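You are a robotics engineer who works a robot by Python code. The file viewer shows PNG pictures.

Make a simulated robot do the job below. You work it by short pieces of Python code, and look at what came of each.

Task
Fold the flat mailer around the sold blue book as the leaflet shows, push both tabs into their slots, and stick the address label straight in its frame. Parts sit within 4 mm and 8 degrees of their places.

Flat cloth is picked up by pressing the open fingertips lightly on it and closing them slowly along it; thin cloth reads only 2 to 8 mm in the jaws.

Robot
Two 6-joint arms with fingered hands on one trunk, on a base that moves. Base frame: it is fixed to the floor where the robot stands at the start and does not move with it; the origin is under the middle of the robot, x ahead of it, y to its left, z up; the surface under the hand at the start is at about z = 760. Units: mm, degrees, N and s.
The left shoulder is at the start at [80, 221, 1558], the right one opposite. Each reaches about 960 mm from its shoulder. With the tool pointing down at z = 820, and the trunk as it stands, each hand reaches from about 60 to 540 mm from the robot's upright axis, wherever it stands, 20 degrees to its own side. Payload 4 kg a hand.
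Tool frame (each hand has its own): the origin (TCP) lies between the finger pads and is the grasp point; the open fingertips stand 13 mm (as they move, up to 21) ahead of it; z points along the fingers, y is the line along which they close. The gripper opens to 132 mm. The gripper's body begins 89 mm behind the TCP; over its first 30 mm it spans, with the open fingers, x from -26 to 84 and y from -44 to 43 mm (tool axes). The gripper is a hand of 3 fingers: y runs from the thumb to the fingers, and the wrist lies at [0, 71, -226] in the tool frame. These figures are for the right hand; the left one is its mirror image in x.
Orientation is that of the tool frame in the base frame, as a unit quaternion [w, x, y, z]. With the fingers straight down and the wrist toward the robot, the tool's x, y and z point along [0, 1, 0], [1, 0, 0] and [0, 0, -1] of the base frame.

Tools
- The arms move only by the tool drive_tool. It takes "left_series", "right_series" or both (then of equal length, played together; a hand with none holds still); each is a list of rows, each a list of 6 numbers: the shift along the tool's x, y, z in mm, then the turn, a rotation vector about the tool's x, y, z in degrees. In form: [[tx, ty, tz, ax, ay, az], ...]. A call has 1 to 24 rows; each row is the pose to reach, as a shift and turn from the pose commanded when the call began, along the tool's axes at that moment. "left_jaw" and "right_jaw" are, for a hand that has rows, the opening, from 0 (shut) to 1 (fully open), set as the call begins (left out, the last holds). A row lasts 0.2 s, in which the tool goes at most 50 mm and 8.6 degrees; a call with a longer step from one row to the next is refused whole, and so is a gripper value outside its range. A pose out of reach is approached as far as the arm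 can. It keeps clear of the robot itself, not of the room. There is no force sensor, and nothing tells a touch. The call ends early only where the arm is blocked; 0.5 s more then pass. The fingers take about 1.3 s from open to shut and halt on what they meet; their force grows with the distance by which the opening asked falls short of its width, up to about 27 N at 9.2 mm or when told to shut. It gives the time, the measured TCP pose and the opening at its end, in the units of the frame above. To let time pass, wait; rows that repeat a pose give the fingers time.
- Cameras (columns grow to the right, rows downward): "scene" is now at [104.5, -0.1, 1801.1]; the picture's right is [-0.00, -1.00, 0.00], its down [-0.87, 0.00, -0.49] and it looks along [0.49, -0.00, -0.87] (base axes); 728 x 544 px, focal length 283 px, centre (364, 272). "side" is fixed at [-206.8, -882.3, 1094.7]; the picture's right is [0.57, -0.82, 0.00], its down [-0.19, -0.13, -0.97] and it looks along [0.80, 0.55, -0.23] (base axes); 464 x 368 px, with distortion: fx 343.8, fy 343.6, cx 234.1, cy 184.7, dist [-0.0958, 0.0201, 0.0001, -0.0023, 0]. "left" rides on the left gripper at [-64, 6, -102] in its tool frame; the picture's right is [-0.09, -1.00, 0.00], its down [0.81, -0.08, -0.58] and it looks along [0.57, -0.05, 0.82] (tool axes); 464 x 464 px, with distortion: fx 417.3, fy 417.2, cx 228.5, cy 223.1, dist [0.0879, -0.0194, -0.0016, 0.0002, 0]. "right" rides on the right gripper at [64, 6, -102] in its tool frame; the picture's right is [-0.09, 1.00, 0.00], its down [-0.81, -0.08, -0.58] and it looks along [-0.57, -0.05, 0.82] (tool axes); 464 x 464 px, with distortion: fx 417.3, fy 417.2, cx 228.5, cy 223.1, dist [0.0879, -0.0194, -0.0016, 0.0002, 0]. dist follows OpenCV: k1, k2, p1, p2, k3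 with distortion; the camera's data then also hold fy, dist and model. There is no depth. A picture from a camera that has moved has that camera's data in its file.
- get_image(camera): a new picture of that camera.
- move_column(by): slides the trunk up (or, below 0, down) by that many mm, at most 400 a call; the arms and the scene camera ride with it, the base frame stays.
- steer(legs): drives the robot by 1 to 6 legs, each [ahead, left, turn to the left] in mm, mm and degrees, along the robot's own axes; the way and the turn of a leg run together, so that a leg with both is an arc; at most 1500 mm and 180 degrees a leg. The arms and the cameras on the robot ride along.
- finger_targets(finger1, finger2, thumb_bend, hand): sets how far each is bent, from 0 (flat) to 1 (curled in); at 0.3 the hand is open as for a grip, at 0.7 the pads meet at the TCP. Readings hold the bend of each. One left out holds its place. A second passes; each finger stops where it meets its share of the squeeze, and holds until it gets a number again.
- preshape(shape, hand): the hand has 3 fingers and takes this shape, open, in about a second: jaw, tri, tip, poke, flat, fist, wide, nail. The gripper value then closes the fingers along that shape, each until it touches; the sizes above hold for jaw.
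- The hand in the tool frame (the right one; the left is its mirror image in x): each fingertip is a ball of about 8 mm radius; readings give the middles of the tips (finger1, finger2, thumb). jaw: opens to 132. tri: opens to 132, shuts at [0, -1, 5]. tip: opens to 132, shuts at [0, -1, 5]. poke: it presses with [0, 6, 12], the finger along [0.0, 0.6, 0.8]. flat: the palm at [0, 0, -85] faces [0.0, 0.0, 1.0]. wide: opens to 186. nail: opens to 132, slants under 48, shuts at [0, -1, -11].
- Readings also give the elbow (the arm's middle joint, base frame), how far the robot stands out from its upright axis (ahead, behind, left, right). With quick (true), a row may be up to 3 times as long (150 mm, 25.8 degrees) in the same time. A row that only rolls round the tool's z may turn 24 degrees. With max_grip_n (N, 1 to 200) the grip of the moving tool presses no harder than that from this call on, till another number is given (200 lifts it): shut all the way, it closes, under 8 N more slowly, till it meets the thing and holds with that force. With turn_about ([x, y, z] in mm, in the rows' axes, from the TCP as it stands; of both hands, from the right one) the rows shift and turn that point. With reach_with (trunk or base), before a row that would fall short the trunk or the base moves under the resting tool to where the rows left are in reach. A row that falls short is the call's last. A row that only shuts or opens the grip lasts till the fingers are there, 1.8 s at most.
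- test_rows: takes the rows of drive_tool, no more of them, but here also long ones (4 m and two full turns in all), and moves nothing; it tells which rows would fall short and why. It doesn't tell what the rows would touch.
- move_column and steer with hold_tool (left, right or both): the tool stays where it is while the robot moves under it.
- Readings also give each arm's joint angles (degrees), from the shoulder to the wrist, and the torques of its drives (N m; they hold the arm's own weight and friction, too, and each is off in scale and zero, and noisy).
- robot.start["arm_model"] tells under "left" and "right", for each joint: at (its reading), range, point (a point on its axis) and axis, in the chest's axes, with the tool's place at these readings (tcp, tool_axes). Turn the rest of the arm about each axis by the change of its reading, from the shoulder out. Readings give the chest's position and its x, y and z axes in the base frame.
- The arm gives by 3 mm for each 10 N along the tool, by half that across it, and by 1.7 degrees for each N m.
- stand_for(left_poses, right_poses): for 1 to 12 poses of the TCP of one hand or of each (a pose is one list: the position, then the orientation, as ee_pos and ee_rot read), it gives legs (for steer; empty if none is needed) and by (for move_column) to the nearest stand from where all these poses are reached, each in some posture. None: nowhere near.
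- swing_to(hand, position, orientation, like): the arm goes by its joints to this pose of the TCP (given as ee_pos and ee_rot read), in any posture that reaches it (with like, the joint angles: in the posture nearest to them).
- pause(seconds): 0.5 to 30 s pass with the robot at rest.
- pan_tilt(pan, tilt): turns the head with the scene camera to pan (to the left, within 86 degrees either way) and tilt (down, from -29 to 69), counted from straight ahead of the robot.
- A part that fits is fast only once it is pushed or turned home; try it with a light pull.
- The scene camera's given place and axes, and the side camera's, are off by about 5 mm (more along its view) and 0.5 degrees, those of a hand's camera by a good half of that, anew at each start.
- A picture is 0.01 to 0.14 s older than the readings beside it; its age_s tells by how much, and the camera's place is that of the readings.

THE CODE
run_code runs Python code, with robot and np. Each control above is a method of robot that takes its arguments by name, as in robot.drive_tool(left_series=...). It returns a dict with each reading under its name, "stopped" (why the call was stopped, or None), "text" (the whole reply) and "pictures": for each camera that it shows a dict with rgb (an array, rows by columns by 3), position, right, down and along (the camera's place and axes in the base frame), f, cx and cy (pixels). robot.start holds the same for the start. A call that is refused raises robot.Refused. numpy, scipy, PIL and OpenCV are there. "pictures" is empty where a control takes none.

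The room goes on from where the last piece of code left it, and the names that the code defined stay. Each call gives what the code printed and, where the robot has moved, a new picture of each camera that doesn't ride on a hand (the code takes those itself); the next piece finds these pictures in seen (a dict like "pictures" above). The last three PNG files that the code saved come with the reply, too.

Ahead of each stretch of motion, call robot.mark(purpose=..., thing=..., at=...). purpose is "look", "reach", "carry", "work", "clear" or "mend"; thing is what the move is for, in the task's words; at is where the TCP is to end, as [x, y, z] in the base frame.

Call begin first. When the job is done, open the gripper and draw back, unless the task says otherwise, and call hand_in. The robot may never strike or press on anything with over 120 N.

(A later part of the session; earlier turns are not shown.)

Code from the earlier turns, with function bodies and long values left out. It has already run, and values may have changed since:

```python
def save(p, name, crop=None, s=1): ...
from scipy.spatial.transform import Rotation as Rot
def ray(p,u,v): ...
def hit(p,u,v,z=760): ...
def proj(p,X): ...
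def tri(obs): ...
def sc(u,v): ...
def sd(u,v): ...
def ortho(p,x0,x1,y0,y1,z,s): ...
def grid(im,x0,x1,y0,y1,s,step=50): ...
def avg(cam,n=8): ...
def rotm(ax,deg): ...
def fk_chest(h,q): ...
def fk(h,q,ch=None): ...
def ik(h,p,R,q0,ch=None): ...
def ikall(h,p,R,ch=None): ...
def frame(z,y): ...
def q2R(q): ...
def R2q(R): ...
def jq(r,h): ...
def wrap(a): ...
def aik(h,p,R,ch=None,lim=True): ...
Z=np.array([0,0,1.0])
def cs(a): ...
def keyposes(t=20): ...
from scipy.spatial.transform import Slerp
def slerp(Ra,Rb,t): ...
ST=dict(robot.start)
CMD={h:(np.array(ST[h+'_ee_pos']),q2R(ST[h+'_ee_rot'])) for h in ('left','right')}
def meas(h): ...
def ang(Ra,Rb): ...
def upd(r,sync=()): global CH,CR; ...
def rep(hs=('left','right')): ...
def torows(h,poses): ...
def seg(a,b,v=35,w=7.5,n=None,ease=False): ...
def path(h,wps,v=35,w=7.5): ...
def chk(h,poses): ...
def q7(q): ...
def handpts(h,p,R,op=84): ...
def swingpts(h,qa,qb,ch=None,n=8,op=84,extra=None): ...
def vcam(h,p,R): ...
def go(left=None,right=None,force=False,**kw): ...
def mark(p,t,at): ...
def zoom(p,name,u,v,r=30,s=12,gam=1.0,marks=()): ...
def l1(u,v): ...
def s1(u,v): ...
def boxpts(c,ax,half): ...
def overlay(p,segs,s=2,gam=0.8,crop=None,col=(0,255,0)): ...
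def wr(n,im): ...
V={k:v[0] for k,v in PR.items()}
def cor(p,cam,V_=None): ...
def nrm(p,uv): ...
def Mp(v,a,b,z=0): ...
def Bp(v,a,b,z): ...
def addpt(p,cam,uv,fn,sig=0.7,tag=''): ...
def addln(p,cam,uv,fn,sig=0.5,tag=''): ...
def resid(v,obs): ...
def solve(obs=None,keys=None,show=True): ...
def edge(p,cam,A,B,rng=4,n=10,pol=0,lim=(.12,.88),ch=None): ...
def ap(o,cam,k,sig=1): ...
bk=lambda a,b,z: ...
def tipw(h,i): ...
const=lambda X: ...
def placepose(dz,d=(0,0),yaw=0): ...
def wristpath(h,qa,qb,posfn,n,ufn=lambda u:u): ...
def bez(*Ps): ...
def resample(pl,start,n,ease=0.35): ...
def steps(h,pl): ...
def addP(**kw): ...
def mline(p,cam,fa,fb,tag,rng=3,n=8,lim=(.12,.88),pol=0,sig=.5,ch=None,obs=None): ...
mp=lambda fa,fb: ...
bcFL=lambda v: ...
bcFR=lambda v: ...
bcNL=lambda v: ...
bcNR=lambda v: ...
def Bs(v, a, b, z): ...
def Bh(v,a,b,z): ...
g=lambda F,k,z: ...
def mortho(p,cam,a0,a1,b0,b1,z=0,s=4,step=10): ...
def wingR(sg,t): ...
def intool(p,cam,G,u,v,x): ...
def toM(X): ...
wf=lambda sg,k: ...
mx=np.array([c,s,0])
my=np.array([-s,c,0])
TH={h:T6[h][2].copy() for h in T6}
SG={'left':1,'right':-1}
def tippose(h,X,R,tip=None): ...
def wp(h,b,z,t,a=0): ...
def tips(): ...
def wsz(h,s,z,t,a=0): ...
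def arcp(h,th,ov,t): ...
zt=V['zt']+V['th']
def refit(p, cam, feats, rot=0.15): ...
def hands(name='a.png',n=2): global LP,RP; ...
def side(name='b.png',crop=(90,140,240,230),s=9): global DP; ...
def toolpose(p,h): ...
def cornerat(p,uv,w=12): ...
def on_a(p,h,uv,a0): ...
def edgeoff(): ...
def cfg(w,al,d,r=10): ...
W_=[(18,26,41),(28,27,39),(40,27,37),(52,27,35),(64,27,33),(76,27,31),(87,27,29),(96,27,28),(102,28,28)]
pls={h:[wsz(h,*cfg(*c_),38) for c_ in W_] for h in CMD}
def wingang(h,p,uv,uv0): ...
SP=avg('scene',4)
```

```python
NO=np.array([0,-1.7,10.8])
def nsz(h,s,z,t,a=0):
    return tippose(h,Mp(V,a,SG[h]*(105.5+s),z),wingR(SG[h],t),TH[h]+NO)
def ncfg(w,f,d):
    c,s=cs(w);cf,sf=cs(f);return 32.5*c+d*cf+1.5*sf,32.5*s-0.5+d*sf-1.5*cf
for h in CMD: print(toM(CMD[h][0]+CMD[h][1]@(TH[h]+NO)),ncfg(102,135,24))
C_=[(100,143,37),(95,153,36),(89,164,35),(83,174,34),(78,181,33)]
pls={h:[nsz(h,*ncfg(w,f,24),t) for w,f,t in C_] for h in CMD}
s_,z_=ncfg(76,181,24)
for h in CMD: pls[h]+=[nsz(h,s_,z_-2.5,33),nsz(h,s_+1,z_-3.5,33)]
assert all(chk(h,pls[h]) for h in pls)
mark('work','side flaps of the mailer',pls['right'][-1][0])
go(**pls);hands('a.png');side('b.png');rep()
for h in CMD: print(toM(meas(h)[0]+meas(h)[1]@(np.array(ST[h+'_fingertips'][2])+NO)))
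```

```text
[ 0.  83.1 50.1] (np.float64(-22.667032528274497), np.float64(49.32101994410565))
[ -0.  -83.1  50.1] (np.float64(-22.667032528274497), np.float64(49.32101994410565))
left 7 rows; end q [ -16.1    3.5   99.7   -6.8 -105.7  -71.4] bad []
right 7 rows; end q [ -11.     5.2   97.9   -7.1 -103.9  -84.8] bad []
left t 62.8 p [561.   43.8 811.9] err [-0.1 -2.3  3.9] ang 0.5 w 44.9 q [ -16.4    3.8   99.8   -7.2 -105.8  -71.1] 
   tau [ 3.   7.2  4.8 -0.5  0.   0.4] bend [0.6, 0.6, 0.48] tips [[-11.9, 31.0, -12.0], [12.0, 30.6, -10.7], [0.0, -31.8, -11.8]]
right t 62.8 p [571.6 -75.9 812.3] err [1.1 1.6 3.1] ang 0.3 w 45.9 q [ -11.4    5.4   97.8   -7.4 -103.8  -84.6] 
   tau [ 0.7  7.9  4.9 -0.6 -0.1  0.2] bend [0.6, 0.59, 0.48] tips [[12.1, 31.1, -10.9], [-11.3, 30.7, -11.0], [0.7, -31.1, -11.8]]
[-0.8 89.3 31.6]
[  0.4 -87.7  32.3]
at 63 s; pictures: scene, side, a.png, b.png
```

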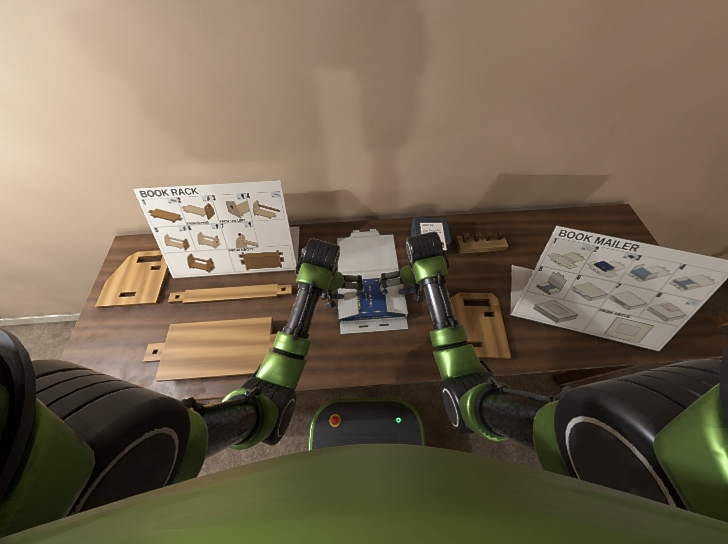

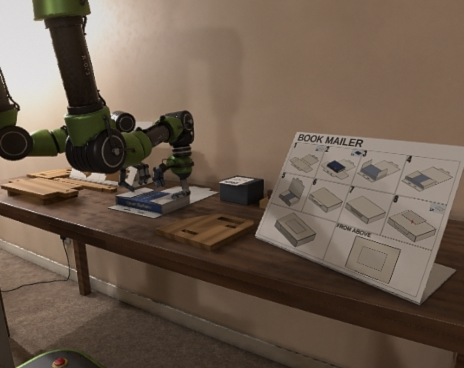

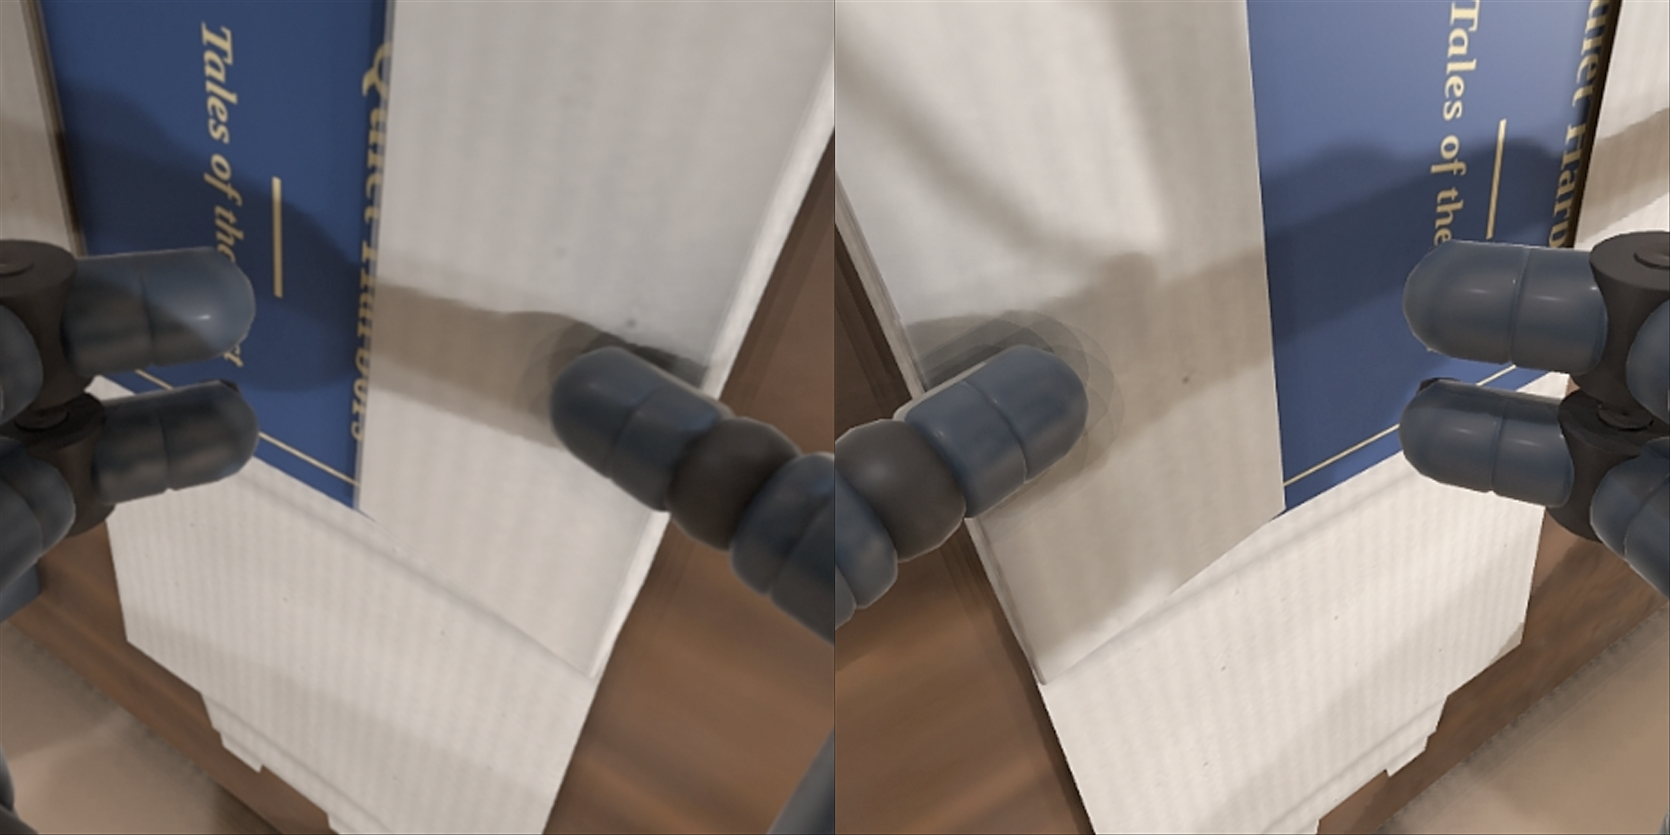

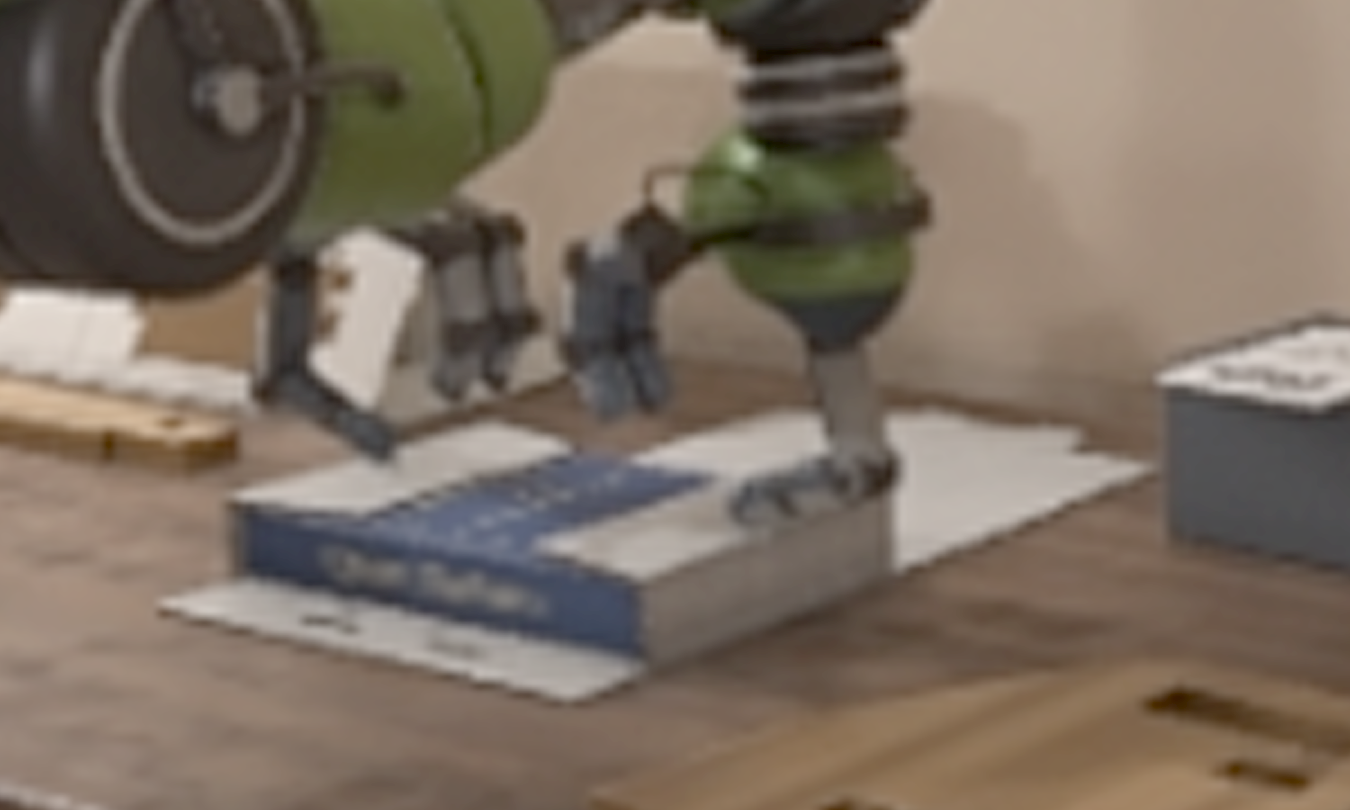

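```python
wingang('left',LP,(358,510),(592,680));wingang('right',RP,(1284-835,512),(1044-835,683))
print(toM(hit(cor(LP,'left'),390/1.8,0,zt+32)),toM(hit(cor(RP,'right'),(1247-835)/1.8,0,zt+32)))
```

```text
left edge [58.1 44.1 34.3] crease(outer) [ 71.  105.   33.6] flap dir 179.3 len 60.9
right edge [ 58.1 -44.6  32.9] crease(outer) [  71.  -104.3   31.4] flap dir 178.6 len 59.8
[-46.5  41.6  32. ] [-44.  -43.4  32. ]
at 63 s; pictures: none, as the robot has not moved
```

```python
pls={h:[nsz(h,s_+1+k*3.4,z_-3.5-k*0.7,33) for k in (1,2,3)] for h in CMD}
mark('work','side flaps of the mailer',pls['right'][-1][0])
go(**pls);hands('a.png');side('b.png');rep()
for h in CMD: print(toM(meas(h)[0]+meas(h)[1]@(np.array(ST[h+'_fingertips'][2])+NO)))
```

```text
left t 64.3 p [561.7  55.9 810.2] err [ 1.3 -0.3  4.3] ang 0.6 w 44.5 q [ -15.     3.3  100.1   -7.3 -105.4  -72.5] 
   tau [ 3.3  5.1  2.9 -1.  -0.4  0.3] bend [0.6, 0.6, 0.48] tips [[-11.9, 31.0, -12.0], [12.0, 30.6, -10.7], [0.4, -29.9, -12.1]]
right t 64.3 p [572.6 -86.4 810.3] err [1.3 1.2 3.2] ang 0.4 w 45.8 q [ -10.     5.3   97.7   -7.5 -103.4  -85.9] 
   tau [ 2.   6.7  3.8 -1.1  0.1  0.1] bend [0.6, 0.59, 0.48] tips [[12.1, 31.1, -10.9], [-11.3, 30.7, -11.0], [0.6, -31.1, -12.8]]
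[ 1.3 99.9 31.2]
[  0.7 -98.8  31.2]
at 64 s; pictures: scene, side, a.png, b.png
```

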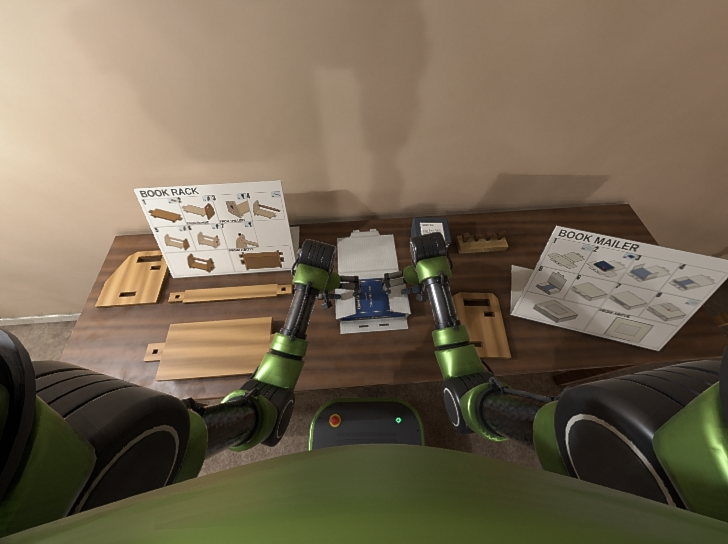

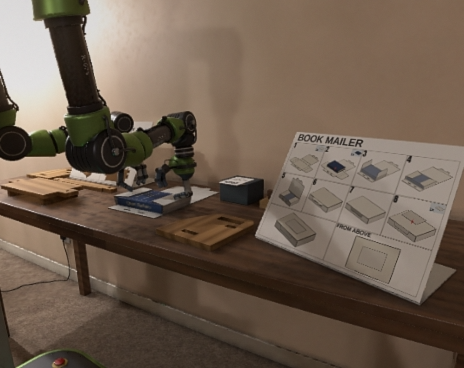

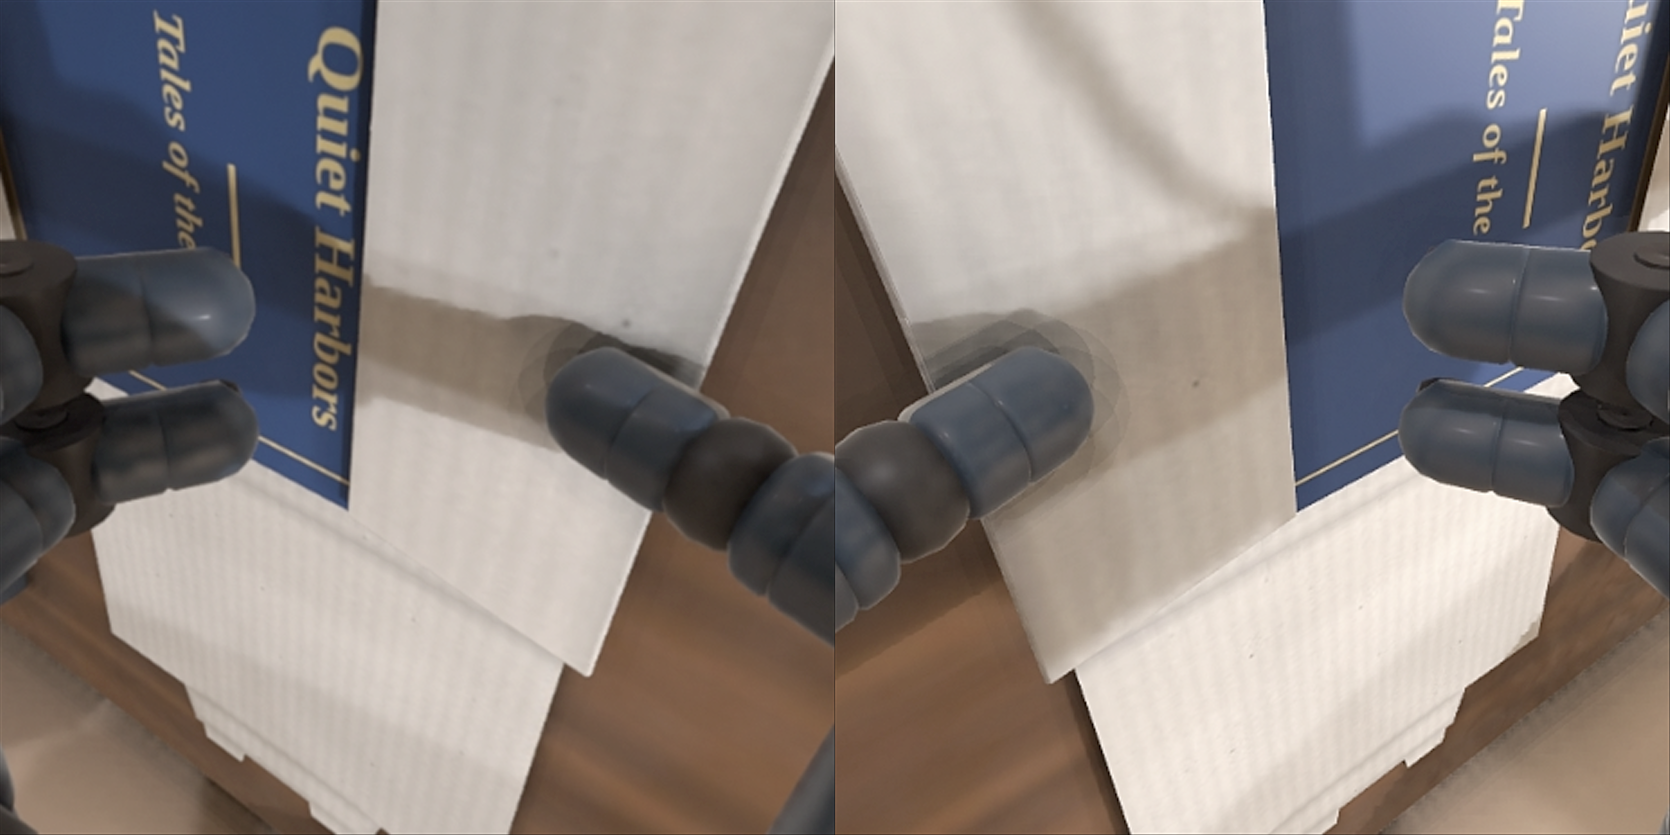

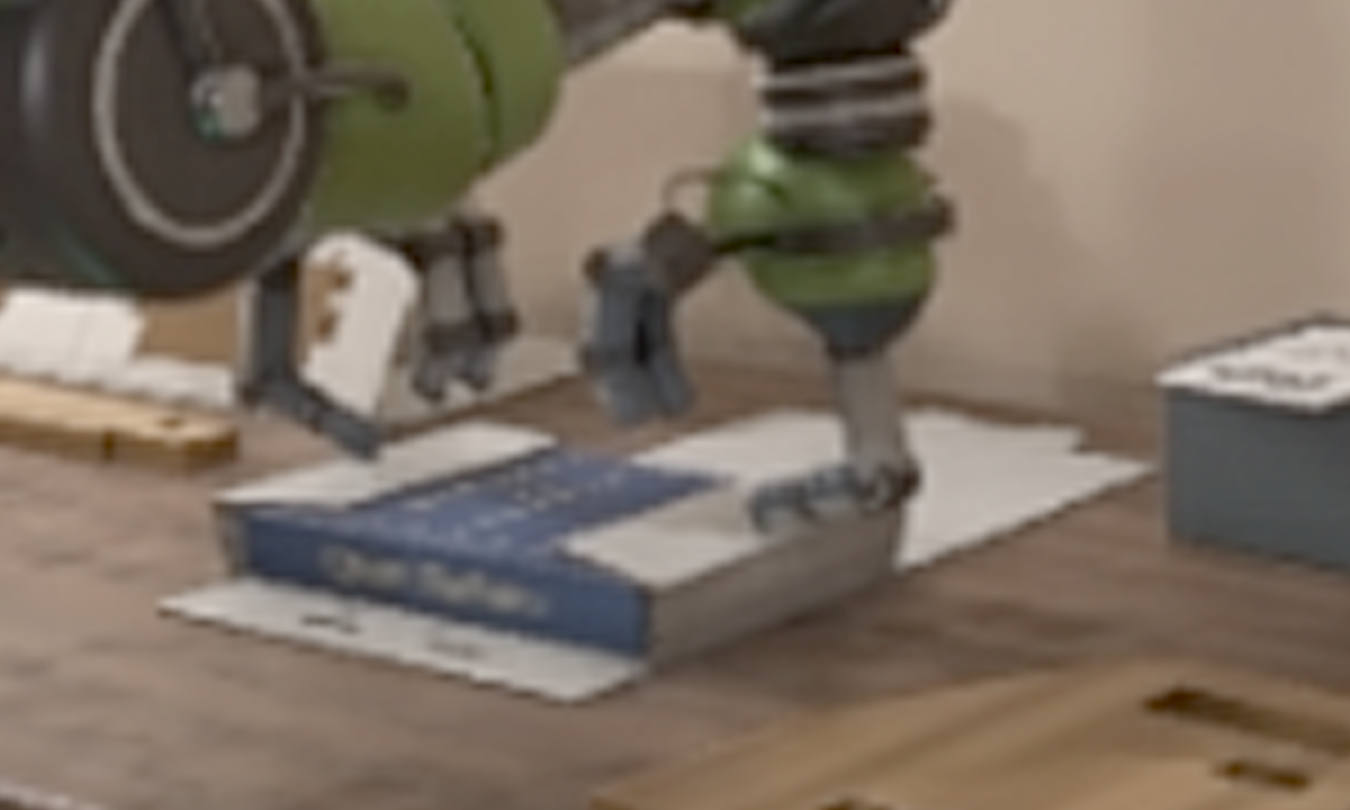

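```python
wingang('left',LP,(349,510),(588,677));wingang('right',RP,(1297-835,511),(1050-835,683))
pls={h:[nsz(h,-4,31,33),nsz(h,-2,42,33),nsz(h,2,58,34),nsz(h,6,68,35)] for h in CMD}
assert all(chk(h,pls[h]) for h in pls)
mark('clear','side flaps of the mailer',pls['right'][-1][0])
go(**pls);hands('a.png');side('b.png');rep()
```

```text
left edge [58.1 53.3 35.2] crease(outer) [ 71.  114.6  33.1] flap dir 178.1 len 61.3
right edge [ 58.1 -52.1  33.4] crease(outer) [  71.  -113.4   31.3] flap dir 178.0 len 61.3
left 4 rows; end q [ -12.1    3.3  106.3   -5.1 -111.2  -75.5] bad []
right 4 rows; end q [  -6.9    5.9  103.3   -5.3 -109.6  -89.1] bad []
left t 65.7 p [559.5  67.4 847.3] err [-0.  -0.3 -1. ] ang 0.1 w 47.3 q [ -12.     3.1  106.5   -5.2 -110.8  -75.5] 
   tau [ 2.6 10.2  6.9  0.3  0.1  0.2] bend [0.6, 0.6, 0.48] tips [[-11.9, 31.0, -12.0], [12.0, 30.6, -10.7], [0.5, -33.6, -11.7]]
right t 65.7 p [574.3 -99.6 850.1] err [ 2.2 -0.4  0.5] ang 0.3 w 47.8 q [  -7.1    5.8  103.5   -5.4 -109.2  -88.8] 
   tau [ 0.6 11.4  7.4  0.2 -0.2  0.1] bend [0.6, 0.59, 0.48] tips [[12.1, 31.1, -10.9], [-11.3, 30.7, -11.0], [0.2, -33.2, -11.7]]
at 66 s; pictures: scene, side, a.png, b.png
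```

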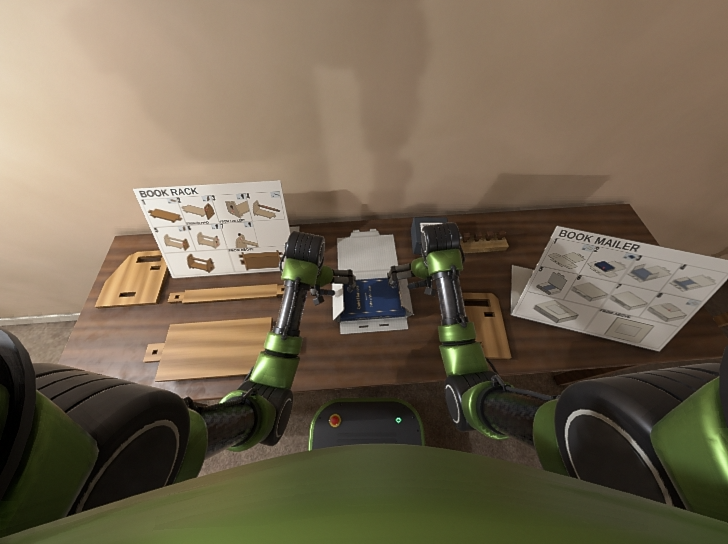

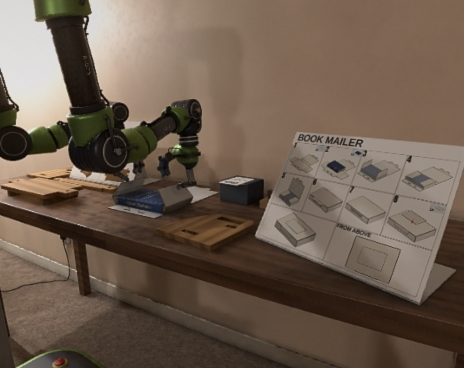

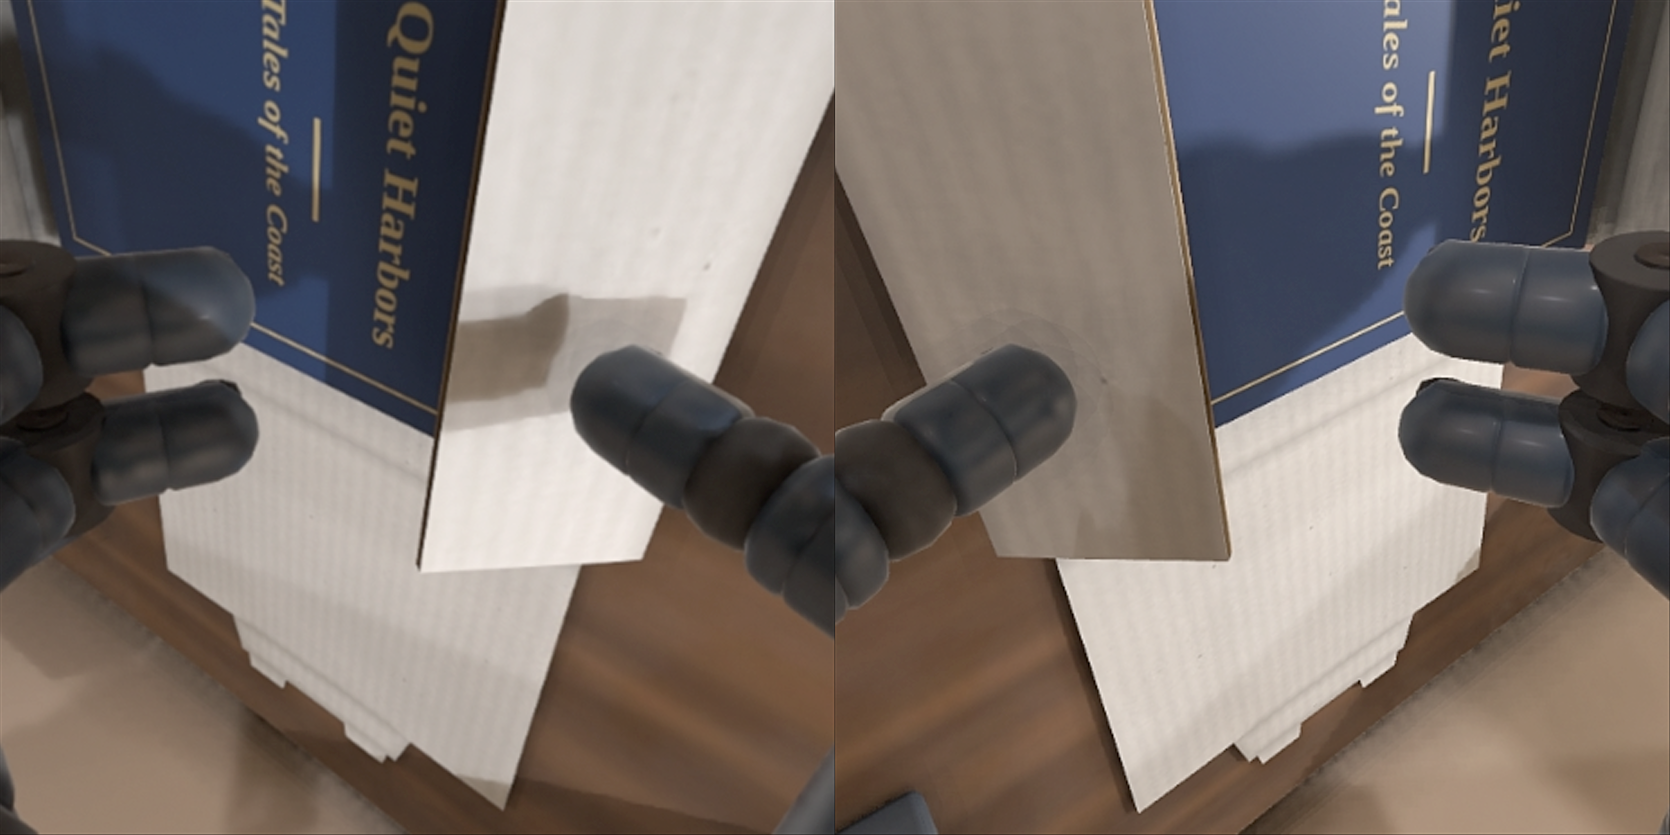

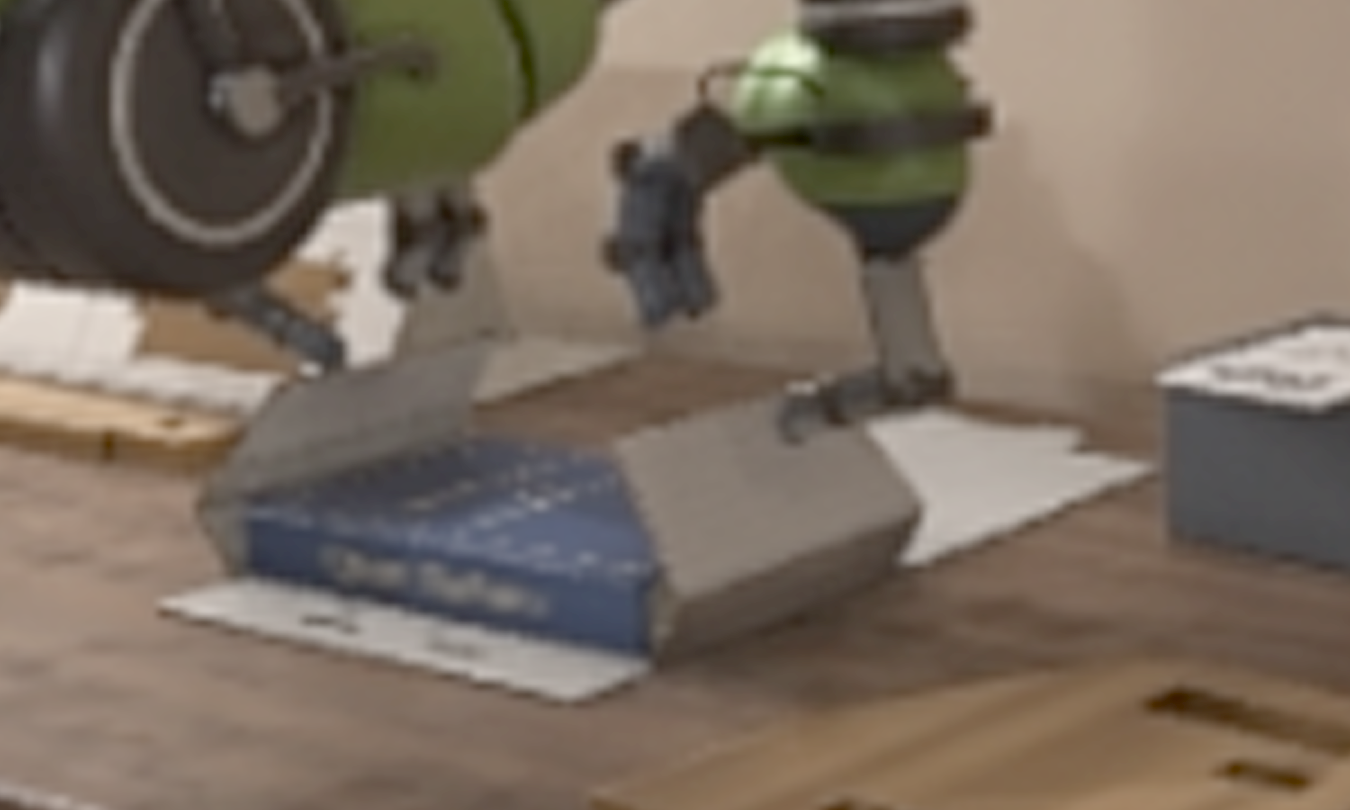

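```python
wingang('left',LP,(422,572),(642,560));wingang('right',RP,(1227-835,560),(998-835,556))
for h in CMD: print(toM(meas(h)[0]+meas(h)[1]@(np.array(ST[h+'_fingertips'][2])+NO)))
```

```text
left edge [58.1 89.7 76.3] crease(outer) [ 71.  124.7  26.6] flap dir 125.2 len 60.8
right edge [ 58.1 -84.   76.6] crease(outer) [  71.  -120.6   28.7] flap dir 127.4 len 60.2
[ -0.1 113.7  64.8]
[   1.8 -112.6   67.9]
at 66 s; pictures: none, as the robot has not moved
```

```python
def fwdR(t,yaw=0):
    c,s=cs(t);return rotm(Z,yaw)@frame(-Z*c+mx*s,mx)
def npose(h,a,b,z,R): return tippose(h,Mp(V,a,b,z),R,TH[h]+NO)
def cpose(h,a,b,z,R): return tippose(h,Mp(V,a,b,z),R)
def spline(h,wps,n,ease=0.3,tip=None):
    # smooth path of a tool point through waypoints
    from scipy.interpolate import PchipInterpolator
    tip=TH[h] if tip is None else np.array(tip,float)
    A=[CMD[h]]+list(wps);X=np.array([p+R@tip for p,R in A])
    d=np.r_[0,np.cumsum([max(np.linalg.norm(X[i+1]-X[i])/30,ang(A[i][1],A[i+1][1])/7.5,1e-3) for i in range(len(A)-1)])]
    f=PchipInterpolator(d,X);sl=Slerp(d,Rot.from_matrix([a[1] for a in A]))
    us=np.arange(1,n+1)/n;us=(1-ease)*us+ease*us*us*(3-2*us);out=[]
    for t in np.minimum(us*d[-1],d[-1]):
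        R=sl(t).as_matrix();out.append((f(t)-R@tip,R))
    return out
RLw=wingR(1,35);RF=fwdR(38)
ll=spline('left',[npose('left',70,116,66,RLw),npose('left',98,80,52,RLw),npose('left',98,15,30,RLw),npose('left',97,-10,8,RLw)],13)+[npose('left',97,-10,z,RLw) for z in (1,-5,-10)]
Rr=CMD['right'][1]
rr=spline('right',[cpose('right',-75,-112,75,slerp(Rr,RF,.3)),cpose('right',-120,-70,50,slerp(Rr,RF,.75)),cpose('right',-120,-35,16,RF)],14,0.2)+[cpose('right',-119,-35,9,RF),cpose('right',-117.5,-35,6.3,RF)]
print(steps('left',ll),steps('right',rr))
assert chk('left',ll) and chk('right',rr)
mark('reach','front wall of the mailer',rr[-1][0])
go(left=ll,right=rr);hands('a.png');side('b.png');rep();tips()
```

```text
(np.float64(21.728512211959462), np.float64(2.741260549296422e-15)) (np.float64(15.228437844829392), np.float64(7.061388102901188))
left 16 rows; end q [-21.8  23.9  65.2  -4.4 -91.4 -64.1] bad []
right 16 rows; end q [-33.9 -15.6 112.9   1.1 -99.2  29.9] bad []
left t 69.4 p [665.4 -44.8 775. ] err [0.2 1.5 4.7] ang 0.7 w 44.7 q [-21.8  24.2  65.3  -5.1 -91.9 -63.8] 
   tau [ 0.6 12.3  2.3  0.2  0.6  0.5] bend [0.6, 0.6, 0.48] tips [[-11.9, 31.0, -12.0], [12.0, 30.6, -10.7], [0.3, -28.1, -15.8]]
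right t 69.4 p [484.7 -57.2 779.2] err [ 0.3  0.2 -0.6] ang 0.4 w 46.1 q [-34.2 -15.4 112.4   0.8 -98.6  30.2] 
   tau [ 0.8  4.6  7.2  0.  -0.1  0.1] bend [0.6, 0.59, 0.48] tips [[12.1, 31.1, -10.9], [-11.3, 30.7, -11.0], [-0.4, -31.9, -12.0]]
left tips in mailer frame (z over board) [[84.9, -54.4, 39.3], [108.9, -54.6, 38.1], [97.0, -3.4, 9.2]]
right tips in mailer frame (z over board) [[-66.6, -22.4, 43.9], [-67.0, -45.8, 43.9], [-116.8, -35.0, 5.8]]
at 69 s; pictures: scene, side, a.png, b.png
```

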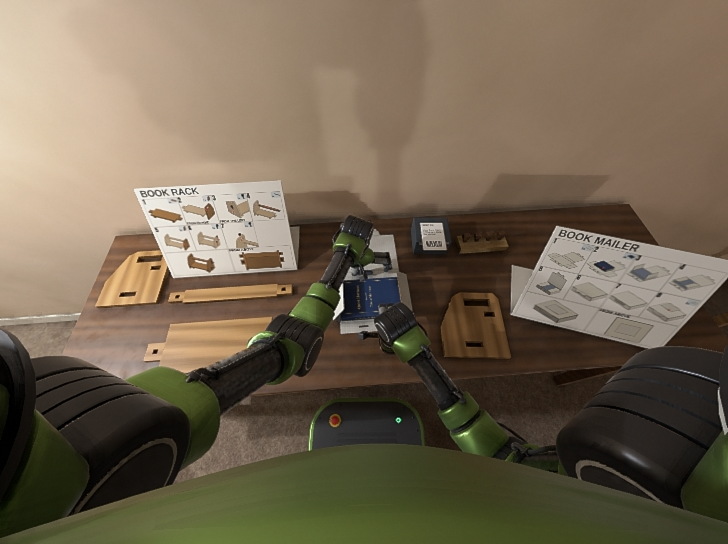

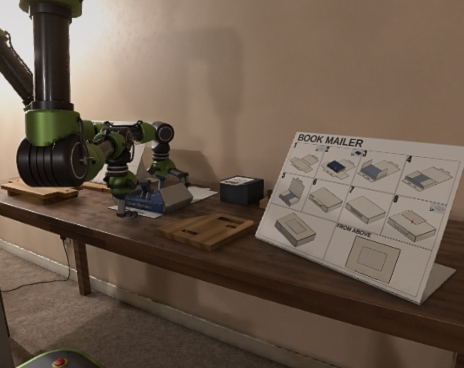

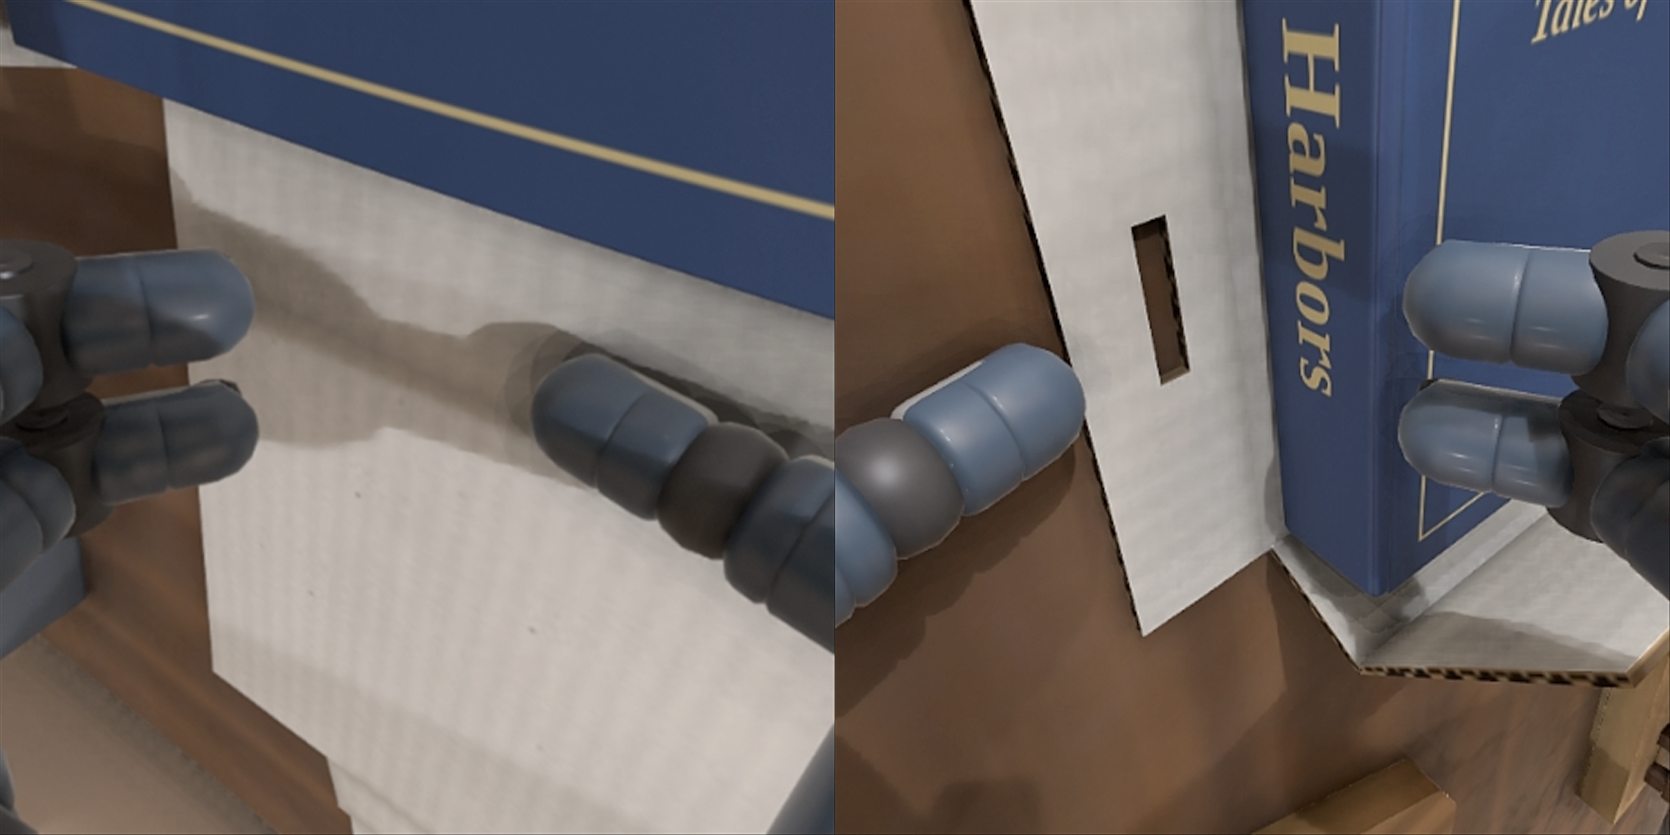

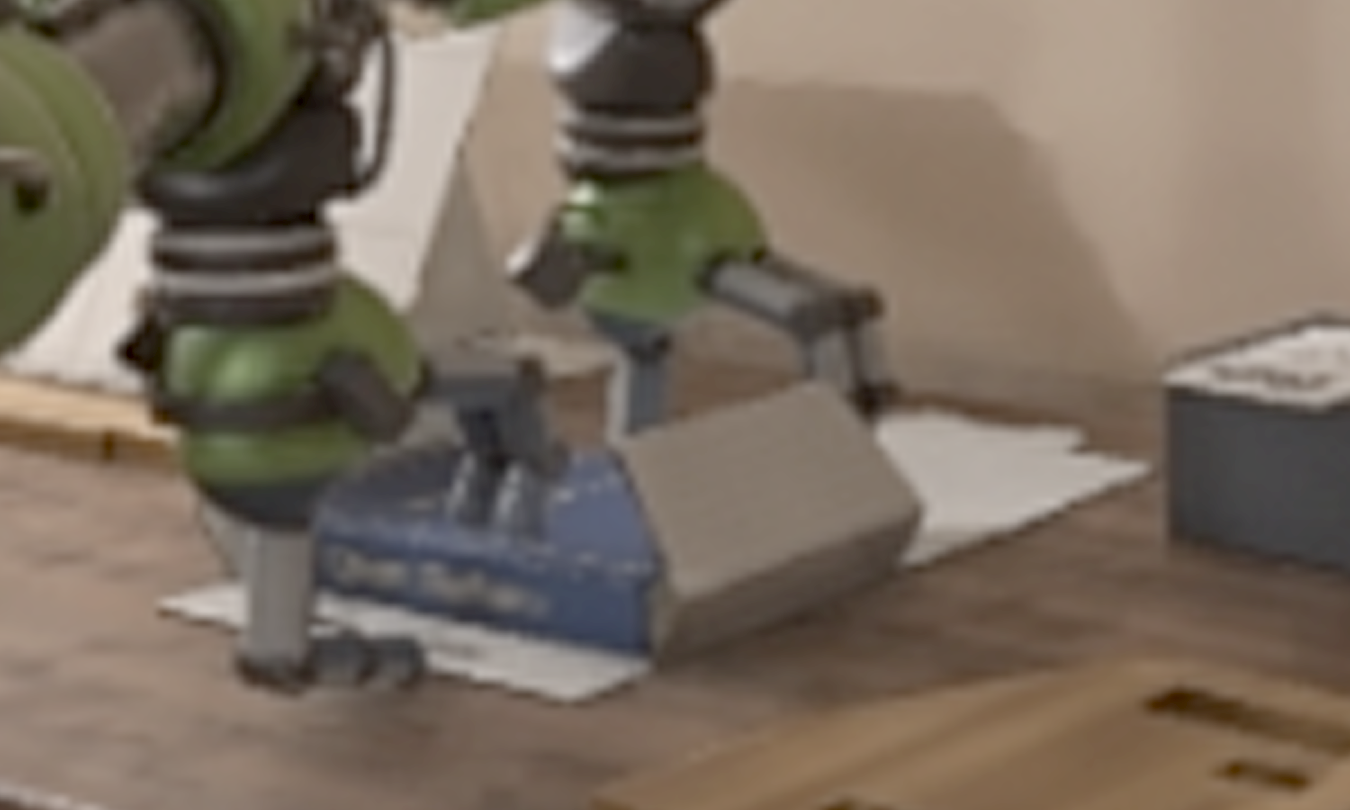

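```python
q=cor(RP,'right')
for uv in ((1143,636),(1131,228),(1166,215),(1190,370),(1162,386),(1273,548),(972,0)): print(toM(hit(q,(uv[0]-835)/1.8,uv[1]/1.8,zt)))
def farc(w,ov,b=-35):
    c,s=cs(w);r=34-ov;return cpose('right',-72.5-(r*c+5.6+0.7*s),b,r*s+6-0.7*s,RF)
ll=[npose('left',97,-10,z,RLw) for z in (-12.5,-14.5)]
rr=[cpose('right',a,-35,5.3,RF) for a in (-116,-112,-107,-103,-100.5)]+[farc(w,11.5) for w in (5,12,19,26,32)]
mark('work','front wall of the mailer',rr[-1][0])
go(left=ll,right=rr);hands('a.png');side('b.png');rep();tips()
```

```text
[-104.9 -103.9    0. ]
[-89.9 -17.3   0. ]
[-83.3 -17.3   0. ]
[-83.5 -46.6   0. ]
[-89.7 -47.1   0. ]
[ -68.8 -103.7    0. ]
[-104.6   15.4    0. ]
Traceback (most recent call last):
  File "code45", line 9, in <module>
    go(left=ll,right=rr);hands('a.png');side('b.png');rep();tips()
    ~~^^^^^^^^^^^^^^^^^^
  File "code12", line 22, in go
    raise RuntimeError('move ended short: '+r['text'][:500])
RuntimeError: move ended short: time_s: 72.1
left_ee_pos: [667.7, -47.0, 778.3]
left_ee_rot: [0.292, 0.956, 0.033, 0.018]
left_grip_width: 45.9
left_shape: nail
left_bend: [0.6, 0.6, 0.48]
left_fingertips: [[-11.9, 31.0, -12.0], [12.0, 30.6, -10.7], [0.2, -30.8, -12.7]]
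left_joint angles: [-22.0, 24.8, 0.0, 64.9, -5.7, -91.7, -63.8]
left_joint torques: [1.26, 1.42, 1.15, -2.94, -0.17, -1.11, -0.05]
left_elbow: [345.4, 149.0, 1044.6]
right_ee_pos: [495.5, -59.1, 790.2]
right_ee_rot: [0.219, 0.644, 0.695, 0.232]
right_grip_width
at 72 s; pictures: scene, side
```

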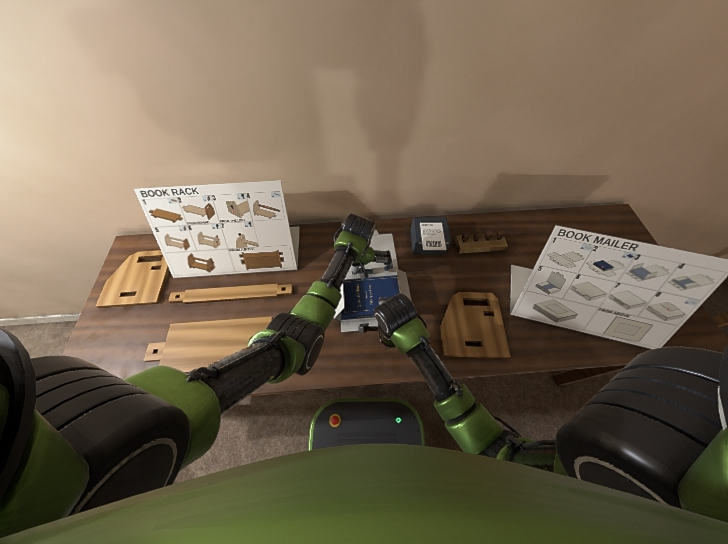

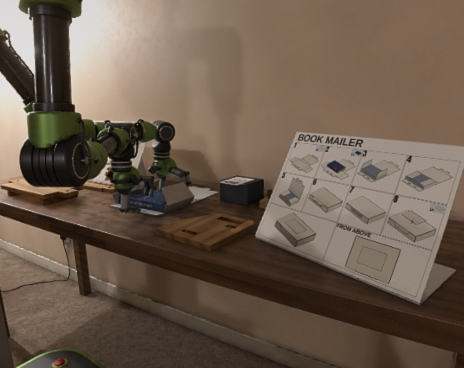

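```python
CMD['left']=ll[-1];CMD['right']=rr[-1]
def go(left=None,right=None,force=False,**kw):
    n=max(len(left or []),len(right or []));L={'left':left,'right':right}
    for h in L:
        if L[h]: L[h]=list(L[h])+[L[h][-1]]*(n-len(L[h]))
    t=robot.test_rows(**{h+'_series':torows(h,L[h][:24]) for h in L if L[h]})['text']
    if 'fall short' in t and not force: raise RuntimeError(t)
    for i in range(0,n,24):
        a=dict(kw) if i==0 else {}
        for h in L:
            if L[h]: a[h+'_series']=torows(h,L[h][i:i+24])
        r=upd(robot.drive_tool(**a));bad=False
        for h in L:
            if L[h]:
                CMD[h]=L[h][i:i+24][-1]
                if np.linalg.norm(meas(h)[0]-CMD[h][0])>20 or ang(meas(h)[1],CMD[h][1])>6: bad=True
        if r.get('stopped') or bad: raise RuntimeError('move ended short: '+r['text'][:900])
    return r
hands('a.png');side('b.png');rep();tips()
```

```text
left t 72.1 p [667.7 -47.  778.3] err [ 2.5 -0.7 12.5] ang 1.3 w 45.9 q [-22.   24.8  64.9  -5.7 -91.7 -63.8] 
   tau [ 1.3  1.4 -2.9 -0.2 -1.1 -0.1] bend [0.6, 0.6, 0.48] tips [[-11.9, 31.0, -12.0], [12.0, 30.6, -10.7], [0.2, -30.8, -12.7]]
right t 72.1 p [495.5 -59.1 790.2] err [-8.8 -3.1 -0.9] ang 0.8 w 48.0 q [ -32.3  -13.1  112.3    1.  -101.9   28.2] 
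   tau [ 2.  14.3 12.  -1.6  3.8  0. ] bend [0.6, 0.59, 0.48] tips [[12.1, 31.1, -10.9], [-11.3, 30.7, -11.0], [-0.3, -34.4, -11.5]]
left tips in mailer frame (z over board) [[86.7, -56.8, 42.4], [110.6, -57.2, 41.4], [99.3, -5.2, 8.6]]
right tips in mailer frame (z over board) [[-55.5, -25.0, 54.6], [-55.9, -48.4, 54.5], [-108.0, -37.7, 15.5]]
at 72 s; pictures: a.png, b.png
```

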